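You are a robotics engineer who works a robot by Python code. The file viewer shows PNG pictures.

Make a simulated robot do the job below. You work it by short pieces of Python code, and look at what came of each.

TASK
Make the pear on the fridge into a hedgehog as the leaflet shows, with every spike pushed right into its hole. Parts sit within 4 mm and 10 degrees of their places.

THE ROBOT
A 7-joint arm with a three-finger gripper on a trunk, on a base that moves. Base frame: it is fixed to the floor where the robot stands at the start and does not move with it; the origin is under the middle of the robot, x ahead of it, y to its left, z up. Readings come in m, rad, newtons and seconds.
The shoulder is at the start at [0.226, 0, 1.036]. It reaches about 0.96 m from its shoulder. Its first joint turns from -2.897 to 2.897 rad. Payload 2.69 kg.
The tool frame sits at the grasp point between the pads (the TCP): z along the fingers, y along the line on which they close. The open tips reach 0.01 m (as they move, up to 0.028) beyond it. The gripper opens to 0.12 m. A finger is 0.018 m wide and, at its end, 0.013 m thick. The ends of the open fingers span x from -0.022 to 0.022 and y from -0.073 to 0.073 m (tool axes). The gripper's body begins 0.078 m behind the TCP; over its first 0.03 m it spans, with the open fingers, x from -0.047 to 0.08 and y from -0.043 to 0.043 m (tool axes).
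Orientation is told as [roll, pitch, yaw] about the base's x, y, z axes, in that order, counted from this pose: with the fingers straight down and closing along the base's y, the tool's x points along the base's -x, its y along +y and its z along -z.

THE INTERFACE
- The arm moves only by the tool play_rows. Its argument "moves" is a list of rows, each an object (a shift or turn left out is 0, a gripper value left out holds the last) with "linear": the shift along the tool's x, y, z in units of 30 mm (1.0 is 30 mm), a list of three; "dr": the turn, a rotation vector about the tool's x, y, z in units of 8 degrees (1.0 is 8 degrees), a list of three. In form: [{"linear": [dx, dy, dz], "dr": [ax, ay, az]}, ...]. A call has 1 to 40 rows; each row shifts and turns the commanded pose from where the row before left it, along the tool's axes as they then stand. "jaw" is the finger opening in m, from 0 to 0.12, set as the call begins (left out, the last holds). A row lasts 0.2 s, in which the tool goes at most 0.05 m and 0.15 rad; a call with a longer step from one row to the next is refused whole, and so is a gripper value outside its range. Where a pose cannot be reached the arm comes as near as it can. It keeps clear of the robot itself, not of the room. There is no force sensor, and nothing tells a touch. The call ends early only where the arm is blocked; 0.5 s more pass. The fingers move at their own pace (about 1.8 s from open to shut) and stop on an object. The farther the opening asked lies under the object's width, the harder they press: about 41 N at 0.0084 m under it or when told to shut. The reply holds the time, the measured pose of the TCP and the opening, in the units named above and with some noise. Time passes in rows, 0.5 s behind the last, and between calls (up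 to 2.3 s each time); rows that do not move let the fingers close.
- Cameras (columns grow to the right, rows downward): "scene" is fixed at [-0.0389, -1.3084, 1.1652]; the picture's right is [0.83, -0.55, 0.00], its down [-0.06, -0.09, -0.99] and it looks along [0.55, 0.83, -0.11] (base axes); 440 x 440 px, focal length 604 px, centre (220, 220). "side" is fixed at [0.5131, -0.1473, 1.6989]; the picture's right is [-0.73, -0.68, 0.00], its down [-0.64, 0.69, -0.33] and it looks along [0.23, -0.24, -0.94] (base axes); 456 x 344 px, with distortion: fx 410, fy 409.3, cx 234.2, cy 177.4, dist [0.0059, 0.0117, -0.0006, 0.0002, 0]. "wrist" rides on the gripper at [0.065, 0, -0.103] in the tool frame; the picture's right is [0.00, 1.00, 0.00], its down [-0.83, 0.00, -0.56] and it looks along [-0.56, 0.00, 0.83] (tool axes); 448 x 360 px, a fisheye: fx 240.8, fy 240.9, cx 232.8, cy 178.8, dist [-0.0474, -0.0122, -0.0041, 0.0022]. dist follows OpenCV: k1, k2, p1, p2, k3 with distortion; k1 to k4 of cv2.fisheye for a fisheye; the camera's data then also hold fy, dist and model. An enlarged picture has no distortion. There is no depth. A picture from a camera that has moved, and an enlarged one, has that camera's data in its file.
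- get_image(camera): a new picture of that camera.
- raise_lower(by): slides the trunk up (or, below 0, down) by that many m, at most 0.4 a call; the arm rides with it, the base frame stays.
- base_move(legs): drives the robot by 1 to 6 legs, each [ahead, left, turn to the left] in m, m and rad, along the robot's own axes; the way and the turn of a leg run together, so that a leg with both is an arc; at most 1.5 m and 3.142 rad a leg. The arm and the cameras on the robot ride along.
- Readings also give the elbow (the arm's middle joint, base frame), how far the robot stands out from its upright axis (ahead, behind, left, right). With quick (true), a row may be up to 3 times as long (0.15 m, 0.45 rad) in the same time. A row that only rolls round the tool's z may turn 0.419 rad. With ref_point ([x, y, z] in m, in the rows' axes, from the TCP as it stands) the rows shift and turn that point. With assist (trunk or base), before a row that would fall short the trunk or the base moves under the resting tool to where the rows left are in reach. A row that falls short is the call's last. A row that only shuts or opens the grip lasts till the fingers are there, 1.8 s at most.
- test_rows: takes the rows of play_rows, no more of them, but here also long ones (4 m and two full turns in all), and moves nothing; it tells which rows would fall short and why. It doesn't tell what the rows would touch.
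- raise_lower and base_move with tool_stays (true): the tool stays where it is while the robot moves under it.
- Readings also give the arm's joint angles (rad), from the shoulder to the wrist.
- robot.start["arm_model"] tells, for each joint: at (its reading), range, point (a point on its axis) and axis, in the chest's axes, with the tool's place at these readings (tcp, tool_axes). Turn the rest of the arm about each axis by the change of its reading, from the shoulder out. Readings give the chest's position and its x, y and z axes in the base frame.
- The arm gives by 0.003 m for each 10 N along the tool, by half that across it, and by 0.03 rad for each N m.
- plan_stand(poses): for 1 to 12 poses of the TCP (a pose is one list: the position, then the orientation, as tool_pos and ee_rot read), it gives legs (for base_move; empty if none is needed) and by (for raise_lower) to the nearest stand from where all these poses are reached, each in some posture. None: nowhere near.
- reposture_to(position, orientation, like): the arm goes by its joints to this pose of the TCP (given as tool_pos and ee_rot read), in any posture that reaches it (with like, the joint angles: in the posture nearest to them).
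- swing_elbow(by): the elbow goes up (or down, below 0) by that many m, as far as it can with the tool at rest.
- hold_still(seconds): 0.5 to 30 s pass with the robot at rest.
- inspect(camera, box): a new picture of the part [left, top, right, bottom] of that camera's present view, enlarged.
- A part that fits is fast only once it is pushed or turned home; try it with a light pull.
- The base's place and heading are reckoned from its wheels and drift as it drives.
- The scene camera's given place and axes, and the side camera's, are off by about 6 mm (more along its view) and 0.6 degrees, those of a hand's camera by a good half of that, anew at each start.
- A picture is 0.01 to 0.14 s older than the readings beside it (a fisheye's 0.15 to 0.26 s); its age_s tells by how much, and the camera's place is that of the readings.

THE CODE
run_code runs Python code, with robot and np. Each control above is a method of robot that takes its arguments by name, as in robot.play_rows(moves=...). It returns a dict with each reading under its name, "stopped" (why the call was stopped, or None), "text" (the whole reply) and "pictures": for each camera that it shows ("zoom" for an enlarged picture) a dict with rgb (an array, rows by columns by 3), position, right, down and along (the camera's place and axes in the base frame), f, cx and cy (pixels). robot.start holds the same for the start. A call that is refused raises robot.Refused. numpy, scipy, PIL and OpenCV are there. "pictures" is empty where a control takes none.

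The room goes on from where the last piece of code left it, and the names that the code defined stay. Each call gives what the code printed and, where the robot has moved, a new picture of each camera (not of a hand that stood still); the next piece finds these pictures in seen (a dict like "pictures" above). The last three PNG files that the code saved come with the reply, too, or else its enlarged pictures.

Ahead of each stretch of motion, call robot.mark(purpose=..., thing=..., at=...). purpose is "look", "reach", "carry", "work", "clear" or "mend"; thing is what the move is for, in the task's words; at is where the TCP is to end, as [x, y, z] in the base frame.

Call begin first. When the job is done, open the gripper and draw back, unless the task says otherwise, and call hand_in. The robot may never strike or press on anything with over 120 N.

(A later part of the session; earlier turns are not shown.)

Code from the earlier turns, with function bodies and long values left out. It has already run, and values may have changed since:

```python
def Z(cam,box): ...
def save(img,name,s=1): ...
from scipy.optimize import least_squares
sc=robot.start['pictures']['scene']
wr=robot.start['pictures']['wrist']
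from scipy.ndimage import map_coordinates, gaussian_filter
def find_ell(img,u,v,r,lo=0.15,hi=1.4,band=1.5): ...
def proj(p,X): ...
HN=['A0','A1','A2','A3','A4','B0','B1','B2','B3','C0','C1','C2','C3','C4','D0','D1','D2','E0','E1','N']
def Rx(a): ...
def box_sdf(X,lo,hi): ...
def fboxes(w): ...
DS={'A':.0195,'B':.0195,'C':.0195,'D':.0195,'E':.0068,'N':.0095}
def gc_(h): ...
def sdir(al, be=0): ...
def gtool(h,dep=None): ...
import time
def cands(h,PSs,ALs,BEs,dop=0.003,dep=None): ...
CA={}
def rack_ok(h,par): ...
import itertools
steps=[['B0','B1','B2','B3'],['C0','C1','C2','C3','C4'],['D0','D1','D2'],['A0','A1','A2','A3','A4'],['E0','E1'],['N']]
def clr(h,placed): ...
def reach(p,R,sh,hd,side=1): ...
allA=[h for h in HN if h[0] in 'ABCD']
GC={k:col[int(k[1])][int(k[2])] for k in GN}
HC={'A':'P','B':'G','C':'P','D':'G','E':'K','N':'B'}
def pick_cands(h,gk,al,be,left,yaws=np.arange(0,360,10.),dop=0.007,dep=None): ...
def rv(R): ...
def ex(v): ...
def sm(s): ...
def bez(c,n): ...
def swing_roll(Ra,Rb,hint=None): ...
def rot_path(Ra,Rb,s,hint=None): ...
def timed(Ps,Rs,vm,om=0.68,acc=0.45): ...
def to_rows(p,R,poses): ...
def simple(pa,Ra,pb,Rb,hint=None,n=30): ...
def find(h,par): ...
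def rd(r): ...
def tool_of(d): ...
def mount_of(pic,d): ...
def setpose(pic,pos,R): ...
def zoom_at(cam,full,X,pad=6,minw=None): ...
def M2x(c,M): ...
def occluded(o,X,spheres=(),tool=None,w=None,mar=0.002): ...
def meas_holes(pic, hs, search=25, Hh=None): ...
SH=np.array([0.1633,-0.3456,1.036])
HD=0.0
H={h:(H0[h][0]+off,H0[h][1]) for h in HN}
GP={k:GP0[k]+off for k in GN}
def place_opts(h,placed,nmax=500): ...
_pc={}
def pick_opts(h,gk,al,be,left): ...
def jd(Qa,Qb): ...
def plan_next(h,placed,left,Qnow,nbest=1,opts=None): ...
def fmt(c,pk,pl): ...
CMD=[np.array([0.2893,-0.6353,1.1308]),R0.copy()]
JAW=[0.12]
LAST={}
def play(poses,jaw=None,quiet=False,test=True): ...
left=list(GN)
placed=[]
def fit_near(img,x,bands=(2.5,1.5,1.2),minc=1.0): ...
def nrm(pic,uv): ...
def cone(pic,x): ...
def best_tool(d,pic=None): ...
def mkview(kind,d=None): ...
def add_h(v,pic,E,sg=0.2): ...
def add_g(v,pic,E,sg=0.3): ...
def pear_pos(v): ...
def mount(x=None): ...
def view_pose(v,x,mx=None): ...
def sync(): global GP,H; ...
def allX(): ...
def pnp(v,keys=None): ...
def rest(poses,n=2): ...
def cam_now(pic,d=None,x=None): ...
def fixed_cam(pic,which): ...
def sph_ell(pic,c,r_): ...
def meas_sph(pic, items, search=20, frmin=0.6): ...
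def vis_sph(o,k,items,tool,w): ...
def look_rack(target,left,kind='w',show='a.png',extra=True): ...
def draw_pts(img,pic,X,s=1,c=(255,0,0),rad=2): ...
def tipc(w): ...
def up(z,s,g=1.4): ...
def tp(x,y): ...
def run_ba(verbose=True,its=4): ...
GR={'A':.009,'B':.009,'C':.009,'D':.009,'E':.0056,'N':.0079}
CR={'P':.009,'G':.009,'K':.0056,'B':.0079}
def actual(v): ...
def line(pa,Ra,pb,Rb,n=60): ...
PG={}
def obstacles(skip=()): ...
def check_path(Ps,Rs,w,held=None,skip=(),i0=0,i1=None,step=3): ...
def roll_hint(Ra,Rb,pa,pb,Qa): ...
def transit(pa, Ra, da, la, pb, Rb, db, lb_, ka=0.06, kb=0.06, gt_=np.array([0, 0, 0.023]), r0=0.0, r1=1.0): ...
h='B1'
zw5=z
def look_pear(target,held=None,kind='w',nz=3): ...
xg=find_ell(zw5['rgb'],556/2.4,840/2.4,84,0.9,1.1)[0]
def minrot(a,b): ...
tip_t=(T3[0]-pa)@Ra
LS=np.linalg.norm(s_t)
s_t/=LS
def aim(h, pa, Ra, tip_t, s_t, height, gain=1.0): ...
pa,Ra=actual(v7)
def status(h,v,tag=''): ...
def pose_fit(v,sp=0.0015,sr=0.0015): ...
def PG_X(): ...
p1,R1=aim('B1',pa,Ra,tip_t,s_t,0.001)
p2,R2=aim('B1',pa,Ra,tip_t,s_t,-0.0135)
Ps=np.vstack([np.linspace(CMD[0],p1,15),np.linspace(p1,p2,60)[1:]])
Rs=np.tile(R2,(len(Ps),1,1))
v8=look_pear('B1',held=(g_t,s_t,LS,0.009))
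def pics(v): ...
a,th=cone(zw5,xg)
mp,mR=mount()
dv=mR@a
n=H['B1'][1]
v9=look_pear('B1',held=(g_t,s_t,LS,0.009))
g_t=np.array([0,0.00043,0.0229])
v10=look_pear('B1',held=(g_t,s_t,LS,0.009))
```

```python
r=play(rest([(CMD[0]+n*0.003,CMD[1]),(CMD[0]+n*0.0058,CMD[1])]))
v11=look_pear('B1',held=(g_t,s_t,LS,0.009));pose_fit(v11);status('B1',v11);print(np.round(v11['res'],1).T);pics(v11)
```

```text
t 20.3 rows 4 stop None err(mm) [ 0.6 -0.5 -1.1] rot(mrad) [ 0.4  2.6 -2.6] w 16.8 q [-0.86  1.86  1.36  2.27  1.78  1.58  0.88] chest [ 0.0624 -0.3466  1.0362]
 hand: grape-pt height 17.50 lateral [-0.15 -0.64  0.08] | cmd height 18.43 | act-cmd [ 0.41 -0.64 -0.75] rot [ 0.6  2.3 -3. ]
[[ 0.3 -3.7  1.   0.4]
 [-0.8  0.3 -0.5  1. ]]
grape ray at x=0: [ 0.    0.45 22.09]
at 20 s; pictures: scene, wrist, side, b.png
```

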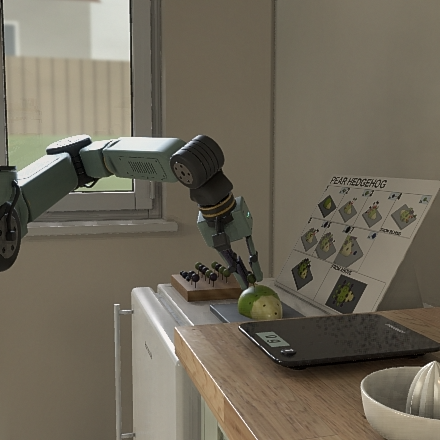

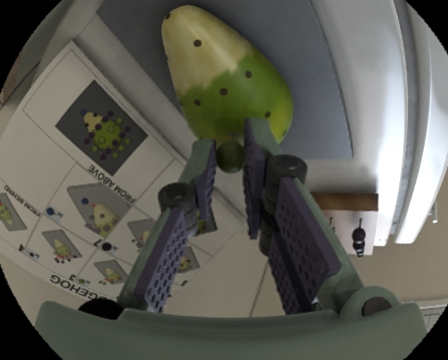

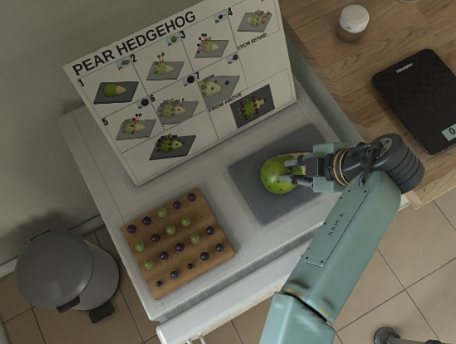

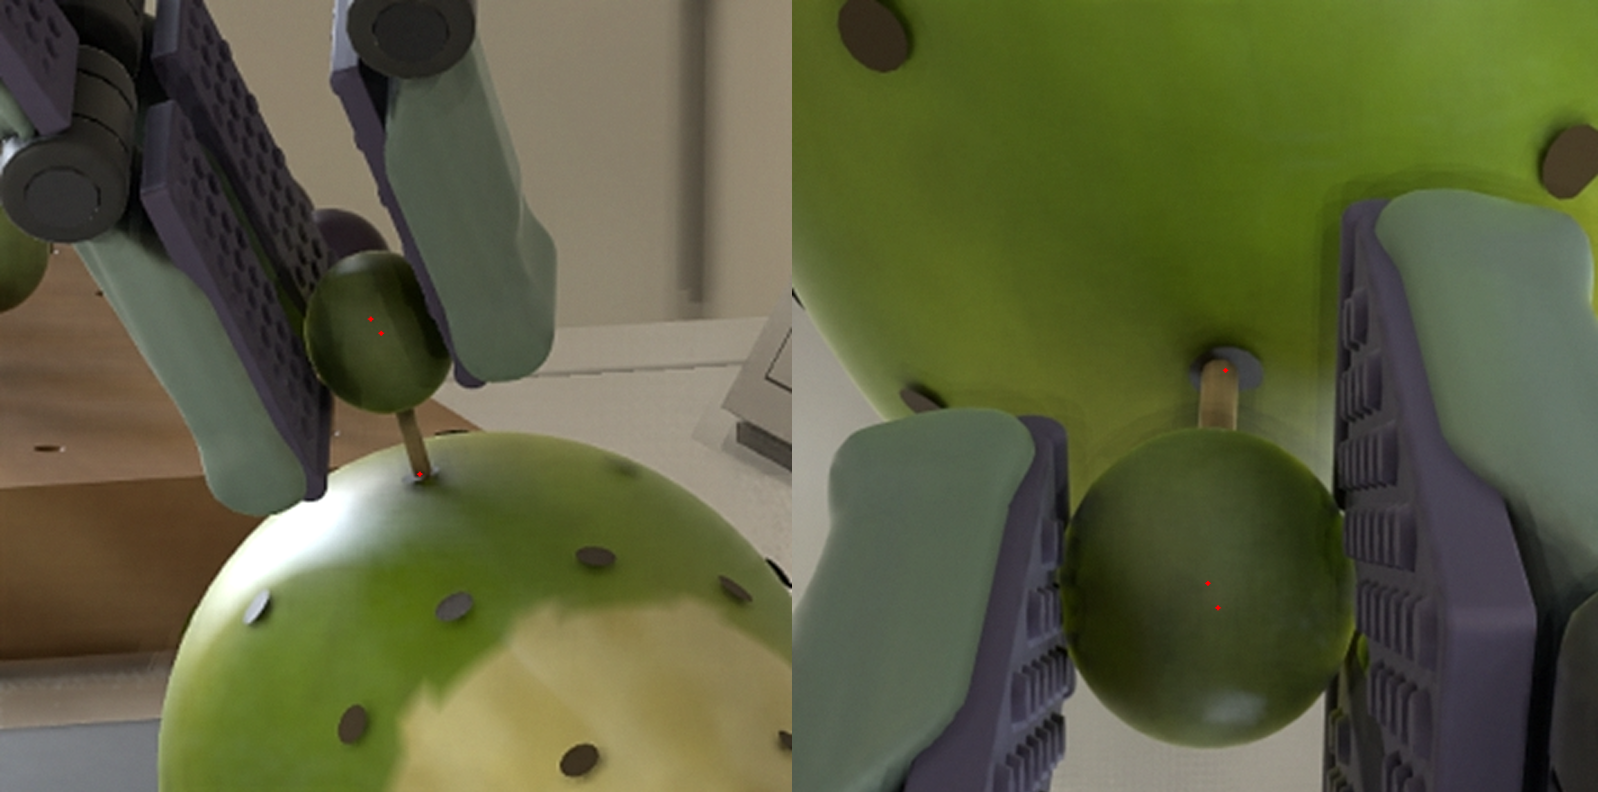

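```python
r=play(rest([(CMD[0]+n*0.0013,CMD[1])]))
v12=look_pear('B1',held=(g_t,s_t,LS,0.009));pose_fit(v12);status('B1',v12);print(np.round(v12['res'],1).T);pics(v12)
```

```text
t 21.0 rows 3 stop None err(mm) [ 0.7 -0.6 -1.5] rot(mrad) [-1.4  5.2 -5.2] w 16.8 q [-0.86  1.86  1.36  2.27  1.78  1.58  0.89] chest [ 0.0623 -0.3466  1.0363]
 hand: grape-pt height 17.57 lateral [-0.25 -0.64  0.11] | cmd height 19.73 | act-cmd [ 0.86 -0.68 -1.88] rot [-1.3  4.8 -5.2]
[[ 0.2 -3.4  1.1  0.4]
 [-1.3  0.5 -0.5  1.2]]
grape ray at x=0: [ 0.    0.46 22.07]
at 21 s; pictures: scene, wrist, side, b.png
```

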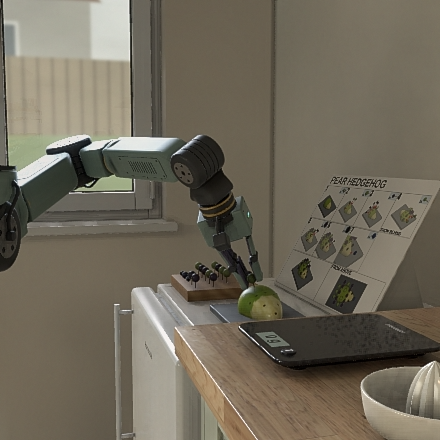

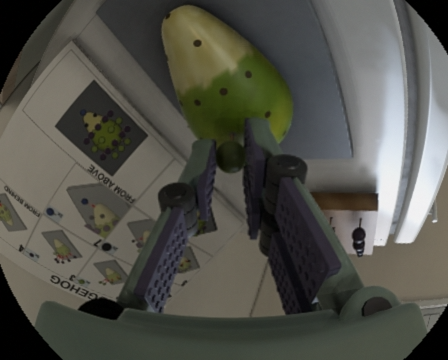

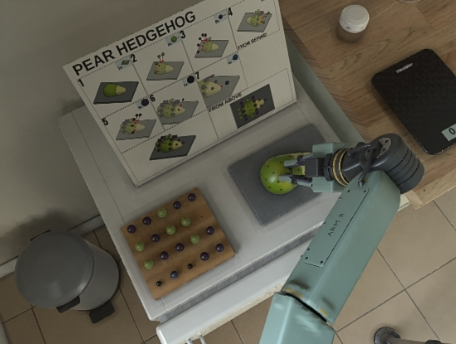

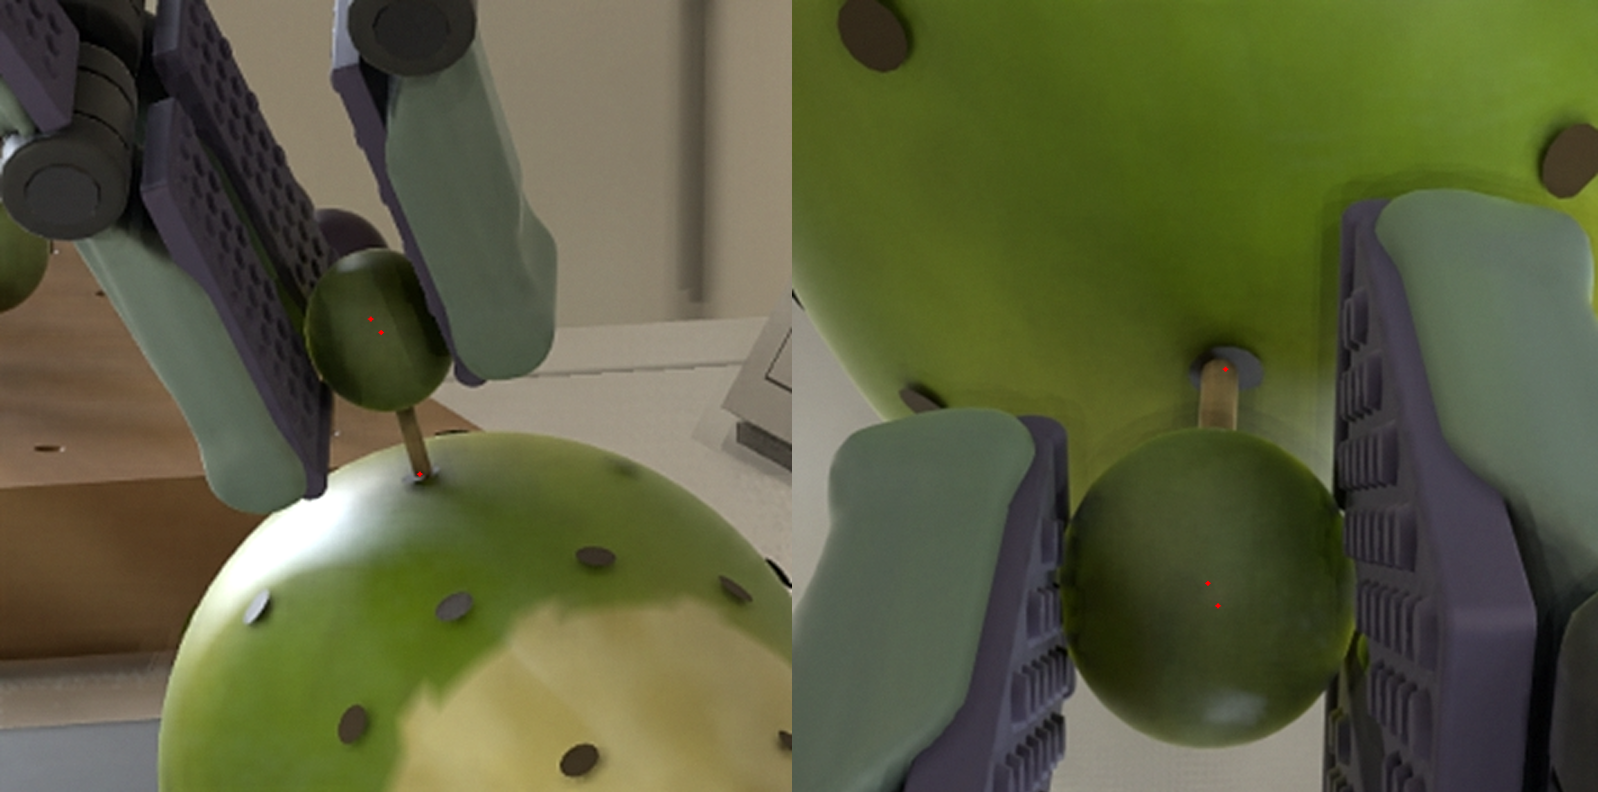

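```python
DS.update({'A':.018,'B':.018,'C':.018,'D':.018,'E':.0066,'N':.0093});LSs={'A':.0322,'B':.0322,'C':.0322,'D':.0322}
def release(h,v,wopen,dist=0.022):
    pa,Ra=actual(v);n=H[h][1];best=None
    ob_self=gc_(h)
    for f in (0,0.33,0.66,1.0):
        dv=-Ra[:,2]*(1-f)+n*f;dv/=np.linalg.norm(dv);Ps=pa+np.linspace(0,dist,23)[:,None]*dv;Rs=np.tile(Ra,(23,1,1))
        c=check_path(Ps,Rs,wopen,skip=(h,),step=1);Y=(ob_self-Ps)@Ra
        own=min(box_sdf(Y,lo,hi).min() for lo,hi in fboxes(wopen))-GR[h[0]]
        sc_=min(c['fing-grape'][0],c['fing-env'][0],4)+min(own*1000,2)-0.2*f
        if best is None or sc_>best[0]: best=(sc_,dv,c,own,f)
    _,dv,c,own,f=best;print('release',f,c,'own %.1f'%(own*1000))
    robot.mark(purpose="clear",thing=NAME[h[0]],at=[float(a) for a in CMD[0]+dv*dist])
    Ps=CMD[0]+np.linspace(0,dist,40)[:,None]*dv
    play([(CMD[0],CMD[1])]+timed(Ps,np.tile(CMD[1],(40,1,1)),np.linspace(0.02,0.1,40),acc=0.3),jaw=wopen)
    LAST['out']=dv
NAME={'A':'purple grape spike','B':'green grape spike','C':'purple grape spike','D':'green grape spike','E':'black eye spike','N':'blue nose spike'}
placed.append('B1');release('B1',v12,0.025)
z=Z("scene",[223,255,297,329]);save(draw_pts(up(z,2.4),fixed_cam(z,'scene'),np.array([gc_('B1')]+[H[k][0] for k in ('A0','A1','A2','E0','N')]),2.4),'b.png')
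def rebuild(hs,dep=None):
    for h in hs:
        ALs=np.arange(0,46,5) if h[0] in 'ABCD' else np.arange(-15,16,5)
        CA[h]=cands(h,np.arange(0,360,5.),ALs,np.arange(-20,21,5),dep=dep);CA[h]['cr']=rack_ok(h,CA[h]['par'])
    _pc.clear()
rebuild([h for h in HN if h not in placed])
l2=list(left);p2=list(placed);Qn=LAST['d']['joint angles']
for h in ['B0','B2','B3','C4','C0','C3','C1','C2','D2','D0','D1']:
    c,pk,pl=plan_next(h,p2,l2,Qn)[0];print(fmt(c,pk,pl));l2.remove(pk['g']);p2.append(h);Qn=pl['Q']
```

```text
release 0 {'fing-grape': (155.7, 0), 'fing-env': (10.9, 0), 'body': (79.0, 11)} own 2.4
t 22.9 rows 5 stop None err(mm) [-1.6 -0.7 -1.5] rot(mrad) [-3.5 -2.3 -1.7] w 24.5 q [-0.88  1.88  1.3   2.28  1.73  1.61  0.88] chest [ 0.0623 -0.3466  1.0364]
B0<-g11 cost 1.20 par (155.0, 30.0, 0.0) cl 8.6 ce 118 m 0.20 q7 -0.68 | yaw 90 cg 4.6 m 0.21 q7 1.04
B2<-g21 cost 1.23 par (35.0, 10.0, -5.0) cl 7.1 ce 59 m 0.17 q7 -1.19 | yaw 260 cg 4.7 m 0.33 q7 -1.49
B3<-g14 cost 1.76 par (135.0, 30.0, -10.0) cl 6.3 ce 43 m 0.19 q7 -2.76 | yaw 270 cg 5.1 m 0.29 q7 -1.12
C4<-g30 cost 1.96 par (100.0, 40.0, -10.0) cl 6.8 ce 30 m 0.21 q7 -2.42 | yaw 260 cg 8.1 m 0.28 q7 -1.08
C0<-g00 cost 1.36 par (265.0, 25.0, 0.0) cl 6.6 ce 33 m 0.47 q7 -0.98 | yaw 270 cg 5.5 m 0.33 q7 -1.65
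C3<-g31 cost 1.55 par (175.0, 25.0, 0.0) cl 6.5 ce 90 m 0.27 q7 2.03 | yaw 90 cg 8.7 m 0.23 q7 1.18
C1<-g10 cost 1.58 par (235.0, 10.0, -10.0) cl 5.4 ce 93 m 0.61 q7 -0.55 | yaw 90 cg 10.2 m 0.19 q7 1.23
C2<-g01 cost 1.62 par (270.0, 0.0, -15.0) cl 5.2 ce 94 m 0.46 q7 -0.34 | yaw 190 cg 5.0 m 0.34 q7 -0.27
D2<-g32 cost 1.69 par (205.0, 25.0, 10.0) cl 5.9 ce 49 m 0.19 q7 1.63 | yaw 90 cg 4.7 m 0.31 q7 1.15
D0<-g22 cost 1.48 par (105.0, 10.0, -10.0) cl 5.7 ce 29 m 0.56 q7 2.04 | yaw 90 cg 5.2 m 0.19 q7 1.45
D1<-g24 cost 2.40 par (265.0, 5.0, -10.0) cl 4.3 ce 27 m 0.37 q7 0.31 | yaw 50 cg 7.3 m 0.26 q7 2.28
at 23 s; pictures: scene, wrist, side, b.png
```

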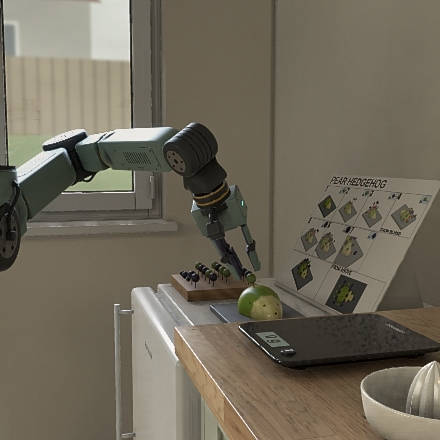

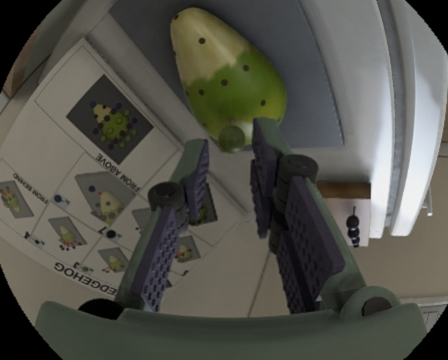

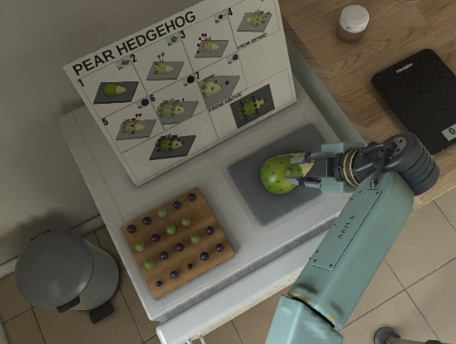

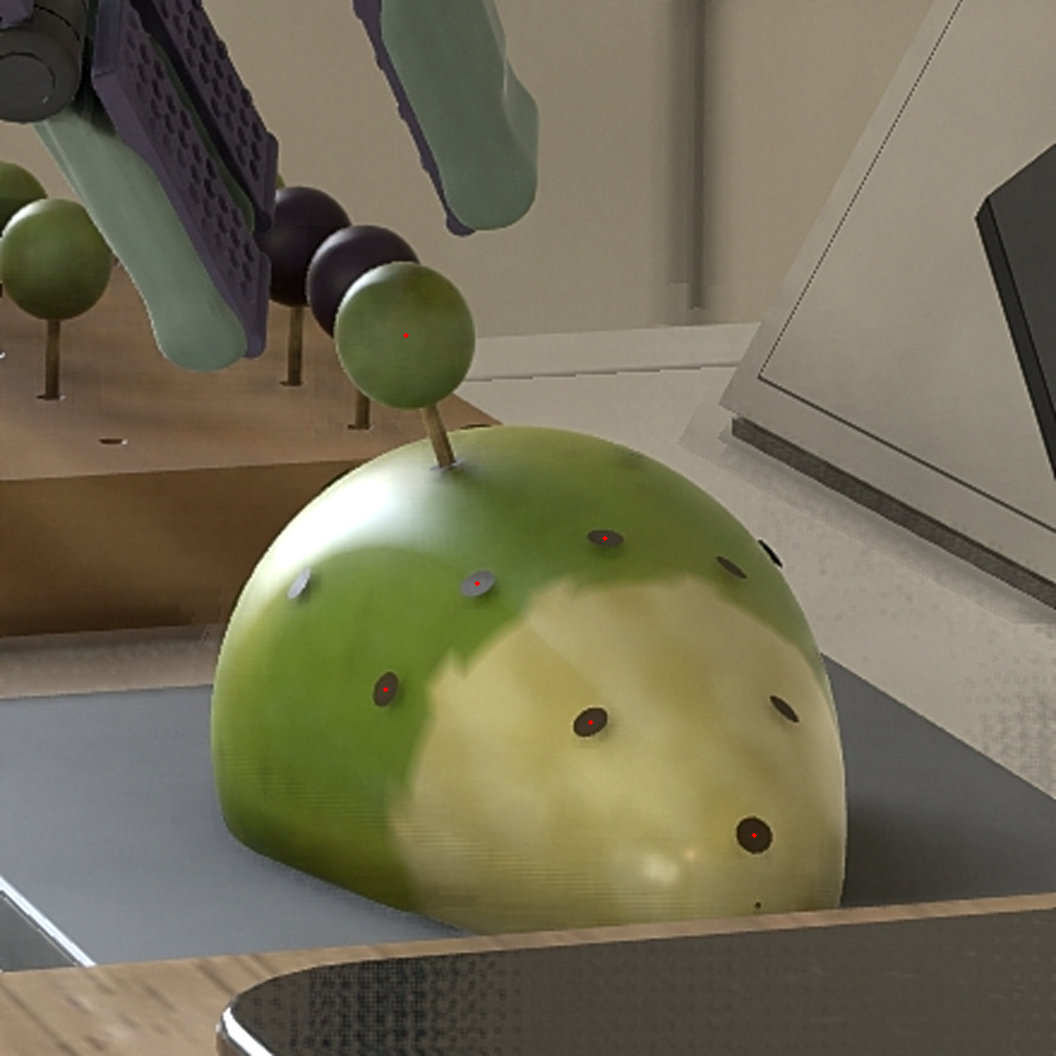

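```python
def feas(h,thr):
    c=CA[h]
    if 'm' not in c:
        m=np.full(len(c['p']),-1.);k=np.where((c['ce']>0.012)&(c['cr']>0.0012)&(c['cp']>0.0015))[0]
        m[k]=np.minimum(reach(c['p'][k],c['R'][k],SH,HD)[0],reach(c['p'][k]+0.018*H[h][1],c['R'][k],SH,HD)[0]);c['m']=m
    return c['m']>thr
def orders_for(st,done,n=4,thr=0.06):
    cache={};R_=[]
    for pm in itertools.permutations(st):
        vals=[]
        for i,h in enumerate(pm):
            key=(h,frozenset(pm[:i]))
            if key not in cache:
                v=np.where(feas(h,thr),clr(h,done+list(pm[:i])),-1);j=np.argmax(v);cache[key]=(v[j],j)
            vals.append(cache[key])
        R_.append((sorted(round(min(v[0],0.008),4) for v in vals),pm,vals))
    R_.sort(key=lambda a:a[0],reverse=True)
    for sc_,pm,vals in R_[:n]: print([(h,round(float(v)*1000,1),tuple(int(a) for a in CA[h]['par'][j]),round(float(CA[h]['m'][j]),2)) for h,(v,j) in zip(pm,vals)])
t=time.time()
orders_for(steps[1],steps[0]);orders_for(steps[2],steps[0]+steps[1],2);orders_for(steps[3],steps[0]+steps[1]+steps[2],8);orders_for(steps[4],allA,2,0.035);orders_for(steps[5],allA+steps[4],1,0.035);print(time.time()-t)
```

```text
[('C4', 8.3, (95, 35, -15), 0.15), ('C3', 9.5, (170, 15, 15), 0.36), ('C2', 9.3, (120, 10, 20), 0.66), ('C1', 8.9, (65, 0, 20), 0.48), ('C0', 6.6, (190, 0, -20), 0.39)]
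[('C0', 12.8, (325, 0, 10), 0.22), ('C1', 8.8, (5, 5, 15), 0.45), ('C4', 8.3, (95, 35, -15), 0.15), ('C3', 9.5, (170, 15, 15), 0.36), ('C2', 6.2, (270, 0, -20), 0.48)]
[('C0', 12.8, (325, 0, 10), 0.22), ('C4', 8.3, (95, 35, -15), 0.15), ('C1', 8.8, (5, 5, 15), 0.45), ('C3', 9.5, (170, 15, 15), 0.36), ('C2', 6.2, (270, 0, -20), 0.48)]
[('C0', 12.8, (325, 0, 10), 0.22), ('C4', 8.3, (95, 35, -15), 0.15), ('C3', 9.5, (170, 15, 15), 0.36), ('C1', 8.8, (5, 5, 15), 0.45), ('C2', 6.2, (270, 0, -20), 0.48)]
[('D0', 5.7, (100, 25, 5), 0.32), ('D2', 6.7, (200, 0, 20), 0.33), ('D1', 5.9, (270, 0, -15), 0.46)]
[('D2', 6.7, (200, 0, 20), 0.33), ('D0', 5.7, (100, 25, 5), 0.32), ('D1', 5.9, (270, 0, -15), 0.46)]
[('A0', 10.7, (90, 20, -15), 0.1), ('A1', 7.7, (185, 20, 20), 0.19), ('A4', 5.0, (230, 45, -15), 0.08), ('A3', 6.3, (350, 0, 20), 0.07), ('A2', 2.9, (60, 20, -15), 0.08)]
[('A0', 10.7, (90, 20, -15), 0.1), ('A4', 5.0, (230, 45, -15), 0.08), ('A1', 7.7, (185, 20, 20), 0.19), ('A3', 6.3, (350, 0, 20), 0.07), ('A2', 2.9, (60, 20, -15), 0.08)]
[('A0', 10.7, (90, 20, -15), 0.1), ('A4', 5.0, (230, 45, -15), 0.08), ('A3', 6.3, (350, 0, 20), 0.07), ('A1', 7.7, (185, 20, 20), 0.19), ('A2', 2.9, (60, 20, -15), 0.08)]
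[('A4', 5.0, (230, 45, -15), 0.08), ('A0', 10.7, (90, 20, -15), 0.1), ('A1', 7.7, (185, 20, 20), 0.19), ('A3', 6.3, (350, 0, 20), 0.07), ('A2', 2.9, (60, 20, -15), 0.08)]
[('A4', 5.0, (230, 45, -15), 0.08), ('A0', 10.7, (90, 20, -15), 0.1), ('A3', 6.3, (350, 0, 20), 0.07), ('A1', 7.7, (185, 20, 20), 0.19), ('A2', 2.9, (60, 20, -15), 0.08)]
[('A4', 5.0, (230, 45, -15), 0.08), ('A3', 6.3, (350, 0, 20), 0.07), ('A0', 10.7, (90, 20, -15), 0.1), ('A1', 7.7, (185, 20, 20), 0.19), ('A2', 2.9, (60, 20, -15), 0.08)]
[('A4', 5.0, (230, 45, -15), 0.08), ('A3', 6.3, (350, 0, 20), 0.07), ('A2', 5.6, (55, 10, 20), 0.08), ('A1', 3.8, (10, 35, -10), 0.06), ('A0', 2.7, (145, 20, 20), 0.07)]
[('A1', 9.3, (70, 30, -15), 0.07), ('A0', 2.7, (145, 20, 20), 0.07), ('A4', 5.0, (230, 45, -15), 0.08), ('A3', 6.3, (350, 0, 20), 0.07), ('A2', 2.9, (60, 20, -15), 0.08)]
[('E0', 4.0, (80, 0, 0), 0.2), ('E1', 3.5, (310, 0, 5), 0.07)]
[('E1', 3.5, (310, 0, 5), 0.07), ('E0', 4.0, (80, 0, 0), 0.2)]
[('N', 7.5, (180, 5, 0), 0.07)]
4.717807769775391
at 23 s; pictures: none, as the robot has not moved
```

```python
_po={}
def popts(h,placed):
    key=(h,frozenset(k for k in placed if k in CA[h]['nb']))
    if key not in _po: _po[key]=place_opts(h,placed)
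    return _po[key]
def expand(h,placed,left,Qnow):
    opts=popts(h,placed);groups={};out=[]
    for o in opts: groups.setdefault(o['par'][1:],[]).append(o)
    for al,be in sorted(groups,key=lambda k:min(o['q'] for o in groups[k]))[:10]:
        os_=groups[al,be];Qp=np.array([o['Q'] for o in os_]);qq=np.array([o['q'] for o in os_]);bins=np.round(Qp[:,6]/1.2)
        for gk in left:
            if GC[gk]!=HC[h[0]]: continue
            y,Rs,p,Q,pen,cg,m=pick_opts(h,gk,al,be,left)
            if len(y)==0: continue
            Cc=0.5*(jd(Q,Qnow)[:,None]+jd(Q[:,None],Qp[None]))+pen[:,None]+qq[None]
            for b in np.unique(bins):
                Cb=np.where(bins==b,Cc,1e9);i,j=np.unravel_index(Cb.argmin(),Cb.shape)
                out.append((Cb[i,j],dict(g=gk,yaw=y[i],R=Rs[i],p=p[i],Q=Q[i],cg=cg[i],m=m[i]),os_[j]))
    return out
def beam(seq,width=25):
    B=[(0.,tuple(left),np.array(LAST['d']['joint angles']),[])];pl_=list(placed)
    for h in seq:
        N_={}
        for c0,lf_,Qn,hist in B:
            for c,pk,pl in expand(h,pl_,list(lf_),Qn):
                l2=tuple(k for k in lf_ if k!=pk['g']);key=(l2,round(pl['Q'][6]/1.2))
                if key not in N_ or c0+c<N_[key][0]: N_[key]=(c0+c,l2,pl['Q'],hist+[(c,pk,pl)])
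        B=sorted(N_.values(),key=lambda a:a[0])[:width];pl_.append(h)
    return B[0]
t=time.time()
SEQ=['B0','B2','B3','C4','C3','C2','C1','C0','D0','D2','D1','A0','A1','A4','A3','A2','E0','E1','N']
b=beam(SEQ,16);print(b[0],time.time()-t)
for x in b[3]: print(fmt(*x))
PLAN={x[2]['h']:x for x in b[3]}
```

```text
38.50486993807719 14.744258165359497
B0<-g11 cost 1.20 par (155.0, 30.0, 0.0) cl 8.6 ce 118 m 0.20 q7 -0.68 | yaw 90 cg 4.6 m 0.21 q7 1.04
B2<-g21 cost 1.24 par (40.0, 10.0, 0.0) cl 6.3 ce 59 m 0.14 q7 -1.26 | yaw 260 cg 4.9 m 0.28 q7 -1.47
B3<-g32 cost 1.79 par (135.0, 25.0, -5.0) cl 6.7 ce 24 m 0.08 q7 -2.62 | yaw 270 cg 4.3 m 0.29 q7 -1.32
C4<-g31 cost 1.93 par (100.0, 40.0, -10.0) cl 6.8 ce 30 m 0.21 q7 -2.42 | yaw 270 cg 9.0 m 0.33 q7 -1.20
C3<-g13 cost 1.93 par (175.0, 25.0, 0.0) cl 6.5 ce 90 m 0.27 q7 2.03 | yaw 260 cg 4.9 m 0.20 q7 -1.08
C2<-g30 cost 0.69 par (115.0, 10.0, 10.0) cl 6.4 ce 122 m 0.56 q7 2.13 | yaw 40 cg 50.0 m 0.42 q7 2.12
C1<-g12 cost 1.02 par (55.0, 10.0, 10.0) cl 5.8 ce 71 m 0.33 q7 2.46 | yaw 40 cg 4.8 m 0.43 q7 2.25
C0<-g01 cost 2.67 par (195.0, 10.0, -15.0) cl 3.9 ce 40 m 0.35 q7 0.13 | yaw 50 cg 6.3 m 0.20 q7 1.88
D0<-g14 cost 1.91 par (105.0, 15.0, -10.0) cl 5.7 ce 32 m 0.48 q7 1.97 | yaw 50 cg 6.9 m 0.30 q7 2.13
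D2<-g24 cost 1.53 par (205.0, 25.0, 10.0) cl 5.9 ce 49 m 0.19 q7 1.63 | yaw 50 cg 6.8 m 0.51 q7 2.07
D1<-g22 cost 1.73 par (265.0, 5.0, -10.0) cl 4.3 ce 27 m 0.37 q7 0.31 | yaw 130 cg 7.5 m 0.19 q7 0.91
A0<-g10 cost 1.76 par (105.0, 25.0, -10.0) cl 7.3 ce 46 m 0.12 q7 -0.68 | yaw 220 cg 11.6 m 0.19 q7 -0.64
A1<-g00 cost 1.25 par (190.0, 20.0, 0.0) cl 5.3 ce 136 m 0.36 q7 -1.58 | yaw 250 cg 50.0 m 0.25 q7 -1.35
A4<-g33 cost 3.81 par (230.0, 45.0, -10.0) cl 3.7 ce 34 m 0.08 q7 2.30 | yaw 90 cg 4.7 m 0.19 q7 1.28
A3<-g34 cost 2.67 par (350.0, 0.0, 0.0) cl 5.2 ce 22 m 0.05 q7 0.18 | yaw 120 cg 17.0 m 0.27 q7 1.20
A2<-g23 cost 2.58 par (65.0, 25.0, -5.0) cl 3.3 ce 53 m 0.05 q7 -0.22 | yaw 150 cg 50.0 m 0.12 q7 0.72
E0<-g04 cost 2.12 par (80.0, 0.0, 0.0) cl 4.0 ce 52 m 0.20 q7 -0.15 | yaw 180 cg 4.6 m 0.30 q7 0.03
E1<-g02 cost 3.72 par (300.0, 0.0, 5.0) cl 3.5 ce 39 m 0.07 q7 1.05 | yaw 140 cg 4.9 m 0.33 q7 0.48
N<-g03 cost 2.96 par (95.0, 5.0, -5.0) cl 7.0 ce 15 m 0.04 q7 -1.20 | yaw 170 cg 50.0 m 0.26 q7 0.18
at 23 s; pictures: none, as the robot has not moved
```

```python
tail=['E0','E1','N'];RES=[]
t=time.time()
for Bs,Cs in itertools.product((['B0','B2','B3'],['B2','B3','B0'],['B3','B2','B0']),(['C4','C0','C1','C3','C2'],['C0','C1','C4','C3','C2'],['C4','C0','C3','C1','C2'],['C0','C4','C3','C2','C1'],['C0','C1','C2','C4','C3'],['C4','C0','C1','C2','C3'])):
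    try: b=beam(Bs+Cs+['D0','D2','D1'],8);RES.append((b[0],Bs+Cs));print(round(b[0],2),Bs,Cs,round(time.time()-t))
    except Exception as e: print('fail',Bs,Cs,repr(e)[:50])
RES.sort();hd_=RES[0][1];RES2=[]
for Ds,As in itertools.product((['D0','D2','D1'],['D2','D0','D1']),(['A0','A1','A4','A3','A2'],['A4','A3','A0','A1','A2'],['A4','A0','A1','A3','A2'])):
    b=beam(hd_+Ds+As+tail,12);RES2.append((b[0],b));print(round(b[0],2),Ds,As,round(time.time()-t))
b=min(RES2,key=lambda a:a[0])[1]
for x in b[3]: print(fmt(*x))
PLAN={x[2]['h']:x for x in b[3]};SEQ=[x[2]['h'] for x in b[3]]
```

```text
18.18 ['B0', 'B2', 'B3'] ['C4', 'C0', 'C1', 'C3', 'C2'] 3
17.89 ['B0', 'B2', 'B3'] ['C0', 'C1', 'C4', 'C3', 'C2'] 4
17.28 ['B0', 'B2', 'B3'] ['C4', 'C0', 'C3', 'C1', 'C2'] 6
17.43 ['B0', 'B2', 'B3'] ['C0', 'C4', 'C3', 'C2', 'C1'] 8
17.21 ['B0', 'B2', 'B3'] ['C0', 'C1', 'C2', 'C4', 'C3'] 10
16.8 ['B0', 'B2', 'B3'] ['C4', 'C0', 'C1', 'C2', 'C3'] 12
18.95 ['B2', 'B3', 'B0'] ['C4', 'C0', 'C1', 'C3', 'C2'] 15
18.46 ['B2', 'B3', 'B0'] ['C0', 'C1', 'C4', 'C3', 'C2'] 16
17.86 ['B2', 'B3', 'B0'] ['C4', 'C0', 'C3', 'C1', 'C2'] 18
17.67 ['B2', 'B3', 'B0'] ['C0', 'C4', 'C3', 'C2', 'C1'] 20
17.66 ['B2', 'B3', 'B0'] ['C0', 'C1', 'C2', 'C4', 'C3'] 22
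17.64 ['B2', 'B3', 'B0'] ['C4', 'C0', 'C1', 'C2', 'C3'] 24
18.31 ['B3', 'B2', 'B0'] ['C4', 'C0', 'C1', 'C3', 'C2'] 26
17.72 ['B3', 'B2', 'B0'] ['C0', 'C1', 'C4', 'C3', 'C2'] 28
17.56 ['B3', 'B2', 'B0'] ['C4', 'C0', 'C3', 'C1', 'C2'] 29
16.92 ['B3', 'B2', 'B0'] ['C0', 'C4', 'C3', 'C2', 'C1'] 31
17.06 ['B3', 'B2', 'B0'] ['C0', 'C1', 'C2', 'C4', 'C3'] 33
17.29 ['B3', 'B2', 'B0'] ['C4', 'C0', 'C1', 'C2', 'C3'] 34
37.84 ['D0', 'D2', 'D1'] ['A0', 'A1', 'A4', 'A3', 'A2'] 37
37.5 ['D0', 'D2', 'D1'] ['A4', 'A3', 'A0', 'A1', 'A2'] 41
37.13 ['D0', 'D2', 'D1'] ['A4', 'A0', 'A1', 'A3', 'A2'] 44
38.38 ['D2', 'D0', 'D1'] ['A0', 'A1', 'A4', 'A3', 'A2'] 47
38.04 ['D2', 'D0', 'D1'] ['A4', 'A3', 'A0', 'A1', 'A2'] 50
37.67 ['D2', 'D0', 'D1'] ['A4', 'A0', 'A1', 'A3', 'A2'] 53
B0<-g11 cost 1.20 par (155.0, 30.0, 0.0) cl 8.6 ce 118 m 0.20 q7 -0.68 | yaw 90 cg 4.6 m 0.21 q7 1.04
B2<-g14 cost 1.30 par (40.0, 10.0, 0.0) cl 6.3 ce 59 m 0.14 q7 -1.26 | yaw 270 cg 5.6 m 0.26 q7 -1.40
B3<-g24 cost 1.73 par (135.0, 30.0, -10.0) cl 6.3 ce 43 m 0.19 q7 -2.76 | yaw 280 cg 5.3 m 0.35 q7 -1.31
C4<-g34 cost 1.89 par (100.0, 40.0, -10.0) cl 6.8 ce 30 m 0.21 q7 -2.42 | yaw 300 cg 10.6 m 0.48 q7 -1.62
C0<-g13 cost 1.40 par (265.0, 25.0, 0.0) cl 6.6 ce 33 m 0.47 q7 -0.98 | yaw 280 cg 4.9 m 0.29 q7 -1.52
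C1<-g01 cost 1.32 par (355.0, 20.0, 0.0) cl 6.3 ce 27 m 0.37 q7 -2.61 | yaw 300 cg 5.5 m 0.40 q7 -2.17
C2<-g10 cost 0.81 par (45.0, 25.0, 5.0) cl 5.8 ce 60 m 0.41 q7 -2.59 | yaw 320 cg 10.1 m 0.41 q7 -2.56
C3<-g12 cost 1.81 par (105.0, 40.0, 0.0) cl 4.1 ce 80 m 0.21 q7 -2.75 | yaw 330 cg 9.5 m 0.47 q7 -2.48
D0<-g21 cost 1.94 par (260.0, 25.0, 0.0) cl 4.9 ce 17 m 0.54 q7 0.12 | yaw 270 cg 5.6 m 0.29 q7 -1.47
D2<-g22 cost 1.54 par (205.0, 25.0, 10.0) cl 5.9 ce 49 m 0.19 q7 1.63 | yaw 130 cg 7.4 m 0.18 q7 0.54
D1<-g32 cost 1.84 par (265.0, 5.0, -10.0) cl 4.3 ce 27 m 0.37 q7 0.31 | yaw 90 cg 7.4 m 0.20 q7 1.58
A4<-g33 cost 3.28 par (230.0, 45.0, -10.0) cl 3.7 ce 34 m 0.08 q7 2.30 | yaw 110 cg 6.3 m 0.14 q7 1.16
A0<-g31 cost 2.12 par (100.0, 25.0, -10.0) cl 9.0 ce 35 m 0.12 q7 -0.62 | yaw 80 cg 10.2 m 0.19 q7 1.43
A1<-g00 cost 1.27 par (190.0, 20.0, 0.0) cl 5.3 ce 136 m 0.36 q7 -1.58 | yaw 250 cg 50.0 m 0.25 q7 -1.35
A3<-g23 cost 2.38 par (350.0, 0.0, 10.0) cl 5.6 ce 33 m 0.06 q7 0.09 | yaw 220 cg 50.0 m 0.22 q7 -0.74
A2<-g30 cost 2.49 par (65.0, 25.0, -5.0) cl 3.3 ce 53 m 0.05 q7 -0.22 | yaw 240 cg 50.0 m 0.20 q7 -0.89
E0<-g04 cost 2.12 par (80.0, 0.0, 0.0) cl 4.0 ce 52 m 0.20 q7 -0.15 | yaw 180 cg 4.6 m 0.30 q7 0.03
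E1<-g02 cost 3.72 par (300.0, 0.0, 5.0) cl 3.5 ce 39 m 0.07 q7 1.05 | yaw 140 cg 4.9 m 0.33 q7 0.48
N<-g03 cost 2.96 par (95.0, 5.0, -5.0) cl 7.0 ce 15 m 0.04 q7 -1.20 | yaw 170 cg 50.0 m 0.26 q7 0.18
at 23 s; pictures: none, as the robot has not moved
```

```python
BIAS=[np.array([-0.0006,-0.0006,0.0002])]
AXr={'P':(.009,.0095),'G':(.009,.0095),'K':(.0056,.0056),'B':(.0079,.0079)}
def kind_of(k): return GC[k] if k in GC else HC[k[1]]
def axis_of(k): return np.array([0,0,1.]) if k in GC else H[k[1:]][1]
def mean_r(kd,cs): a,c=AXr[kd];return (a+np.sqrt(a*a*cs*cs+c*c*(1-cs*cs)))/2
def pose_fit(v,sp=0.0012,sr=0.0014,use_rad=True):
    X=allX();X.update({'p'+k:PG.get(k,gc_(k)) for k in placed});ob=v['obs']
    pc=v['d']['cmd'][0]+BIAS[0]-v['p'] if v.get('free',True) else np.zeros(3)
    Xo=np.array([X[o[0]] for o in ob]).reshape(-1,3);U=np.array([o[1] for o in ob]).reshape(-1,2);S_=np.array([o[2] for o in ob])[:,None]
    rad=[(k,th) for k,th in v.get('rad',[]) if kind_of(k) in 'PG'] if use_rad else []
    def f(x):
        p,R=view_pose(v,x);Y=(Xo-p)@R;e=[]
        for k,th in rad:
            dv=X[k]-p;D=np.linalg.norm(dv);e.append((np.sin(th)*D/mean_r(kind_of(k),dv@axis_of(k)/D)-1)/0.012)
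        return np.r_[((Y[:,:2]/Y[:,2:]-U)/S_).ravel(),e,(x[:3]-pc/2)/sp,x[3:]/sr]
    x=least_squares(f,np.zeros(6),x_scale=0.001).x;s=least_squares(f,x,x_scale=0.001,loss='soft_l1',f_scale=2);v['x']=s.x
    v['cov']=np.linalg.inv(s.jac.T@s.jac);v['res']=s.fun[:2*len(ob)].reshape(-1,2);return s.x
def sig_at(v,pt):
    r_=v['R']@pt;J=np.c_[np.eye(3),-np.array([[0,-r_[2],r_[1]],[r_[2],0,-r_[0]],[-r_[1],r_[0],0]])];return np.sqrt(np.linalg.eigvalsh(J@v['cov']@J.T).max())*1000
def held_grape(z,kd,g0):
    mp,mR=mount();zt=setpose(z,mp,mR);r_=CR[kd]*1.012;E=meas_sph(zt,{'g':(g0,r_)},search=22,frmin=0.45)
    if not E: return None,None,None
    a,th=cone(z,E['g']);dv=mR@a;return mp-dv*mp[0]/dv[0],E['g'],np.sin(th)*abs(mp[0]/dv[0])
def stick_outline(g,s_,Ls,o,r0):
    t=np.r_[np.linspace(r0,Ls-0.0036,14),np.linspace(Ls-0.0033,Ls-0.0002,10)];rad=np.interp(t,[0,Ls-0.0036,Ls],[.0011,.0011,.00012])
    C_=g+t[:,None]*s_;side_=np.cross(s_,g+Ls*s_-o);side_/=np.linalg.norm(side_);return C_+rad[:,None]*side_,C_-rad[:,None]*side_,C_
def fit_stick(zt,g,Ls,al,be,r_,rng=9):
    im=gaussian_filter(zt['rgb'].astype(float),(0.8,0.8,0));gy,gx=np.gradient(im,axis=(0,1));o=zt['position'];ug=proj(zt,g)[0];rg=r_*1.07*zt['f']/np.linalg.norm(g-o)
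    def score(a,b):
        A,B,C_=stick_outline(g,sdir(a,b),Ls,o,r_+0.001);tot=0;wts=np.r_[np.ones(14)*0.6,np.ones(10)]
        for S_ in (A,B):
            u=proj(zt,S_);tg=np.gradient(u,axis=0);nn=np.c_[tg[:,1],-tg[:,0]];nn/=np.linalg.norm(nn,axis=1)[:,None]
            e=np.sqrt(sum((map_coordinates(gx[...,c],[u[:,1]-.5,u[:,0]-.5],order=1)*nn[:,0]+map_coordinates(gy[...,c],[u[:,1]-.5,u[:,0]-.5],order=1)*nn[:,1])**2 for c in range(3)))
            ok=np.linalg.norm(u-ug,axis=1)>rg;e=np.sqrt(e);tot+=(e*wts)[14:].sum()+(0.6*14*e[:14][ok[:14]].mean() if ok[:14].any() else 0)
        return tot
    best=max((score(a,b),a,b) for a in al+np.radians(np.arange(-rng,rng+.1,0.6)) for b in be+np.radians(np.arange(-rng,rng+.1,0.3)))
    best=max((score(a,b),a,b) for a in best[1]+np.radians(np.arange(-0.8,0.81,0.1)) for b in best[2]+np.radians(np.arange(-0.4,0.41,0.05)))
    return best[1],best[2]
def wrist_zoom_tool(X,pad=14):
    mp,mR=mount();return zoom_at('wrist',setpose(wr,mp,mR),X,pad=pad,minw=75)
def meas_held(h,al,be,z=None,stick=True,g0=None):
    kd=HC[h[0]];g0=gtool(h,0.0045 if kd in 'PG' else None) if g0 is None else g0;Ls=LSs[h[0]];mp,mR=mount()
    if z is None: z=wrist_zoom_tool(np.array([g0-[0.011,0,0.004],g0+sdir(al,be)*(Ls+0.004)]),pad=8)
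    g,x,r_=held_grape(z,kd,g0);zt=setpose(z,mp,mR);out=dict(z=z,g=g,x=x,r=r_)
    if g is None: g=out['g']=g0;print('grape outline not found')
    if stick: out['al'],out['be']=fit_stick(zt,g,Ls,al,be,CR[kd]);out['s']=sdir(out['al'],out['be']);out['tip']=g+Ls*out['s']
    return out
m_=meas_held('B1',np.radians(20),0,z=zw5);print(m_['g']*1000,m_['r'],np.degrees([m_['al'],m_['be']]),m_['tip']*1000,tip_t*1000)
CUR={}
def go_pick(h,wop=0.025):
    c,pk,pl=PLAN[h];gk=pk['g'];kd=HC[h[0]];gt=gtool(h,0.0045 if kd in 'PG' else CUR.get('dep',0.003));R=pk['R'];p=GP[gk]-R@gt-BIAS[0]
    Ps,Rs,vm=transit(CMD[0],CMD[1],LAST['out'],0.002,p,R,np.array([0,0,1.]),0.022,ka=0.04,kb=0.035)
    ck=check_path(Ps,Rs,wop,skip=(gk,));print(h,gk,'reach',ck)
    assert ck['fing-grape'][0]>2 and ck['fing-env'][0]>1.5 and ck['body'][0]>12,ck
    robot.mark(purpose="reach",thing=NAME[h[0]],at=[float(a) for a in p])
    play(rest(timed(Ps,Rs,vm)),jaw=None if abs(JAW[0]-wop)<1e-6 else wop)
    CUR.update(h=h,gk=gk,gt=gt,al=np.radians(pl['par'][1]),be=np.radians(pl['par'][2]),psi=np.radians(pl['par'][0]))
    return check_pick()
def check_pick(show='a.png'):
    gk=CUR['gk'];v=look_rack(gk,left,show=show);pose_fit(v);pa,Ra=actual(v);g=(GP[gk]-pa)@Ra;e=g-CUR['gt']
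    m=meas_held(CUR['h'],CUR['al'],CUR['be'],stick=False,g0=g)
    if m['x'] is not None:
        mp,mR=mount();a,th=cone(m['z'],m['x']);dv=mR@a;g=mp+dv*((g-mp)@dv);e=g-CUR['gt']
    print(' grape in tool',np.round(g*1000,2),'+-%.2f'%sig_at(v,g),'n',len(v['obs']),'maxres %.1f'%(np.abs(v['res']).max() if len(v['obs']) else 0),'act-cmd',np.round((pa-CMD[0])*1000,2))
    CUR.update(vp=v,g=g,e=e,Ra=Ra,pa=pa);return e
def trim():
    play(rest([(CMD[0]+CUR['Ra']@CUR['e'],CMD[1])]));return check_pick(None)
def close(jaw=0.012):
    play([(CMD[0],CMD[1])],jaw=jaw);left.remove(CUR['gk'])
e=go_pick('B0')
```

```text
[ 0.      0.4037 22.8983] 0.009077643392860782 [21.   1.6] [11.5349  1.3028 52.9479] [11.857   1.4876 53.1673]
B0 g11 reach {'fing-grape': (4.0, 252), 'fing-env': (6.8, 257), 'body': (66.3, 257)}
t 25.6 rows 13 stop None err(mm) [-1.2 -0.3  0.9] rot(mrad) [-3.  -0.8 -2.8] w 24.5 q [-0.99  1.88  1.57  1.86  1.72  1.75  1.05] chest [ 0.0631 -0.3464  1.0346]
 grape in tool [-0.4   1.24 23.09] +-0.08 n 7 maxres 1.8 act-cmd [ 0.07 -1.19  0.08]
at 26 s; pictures: scene, wrist, side, a.png
```

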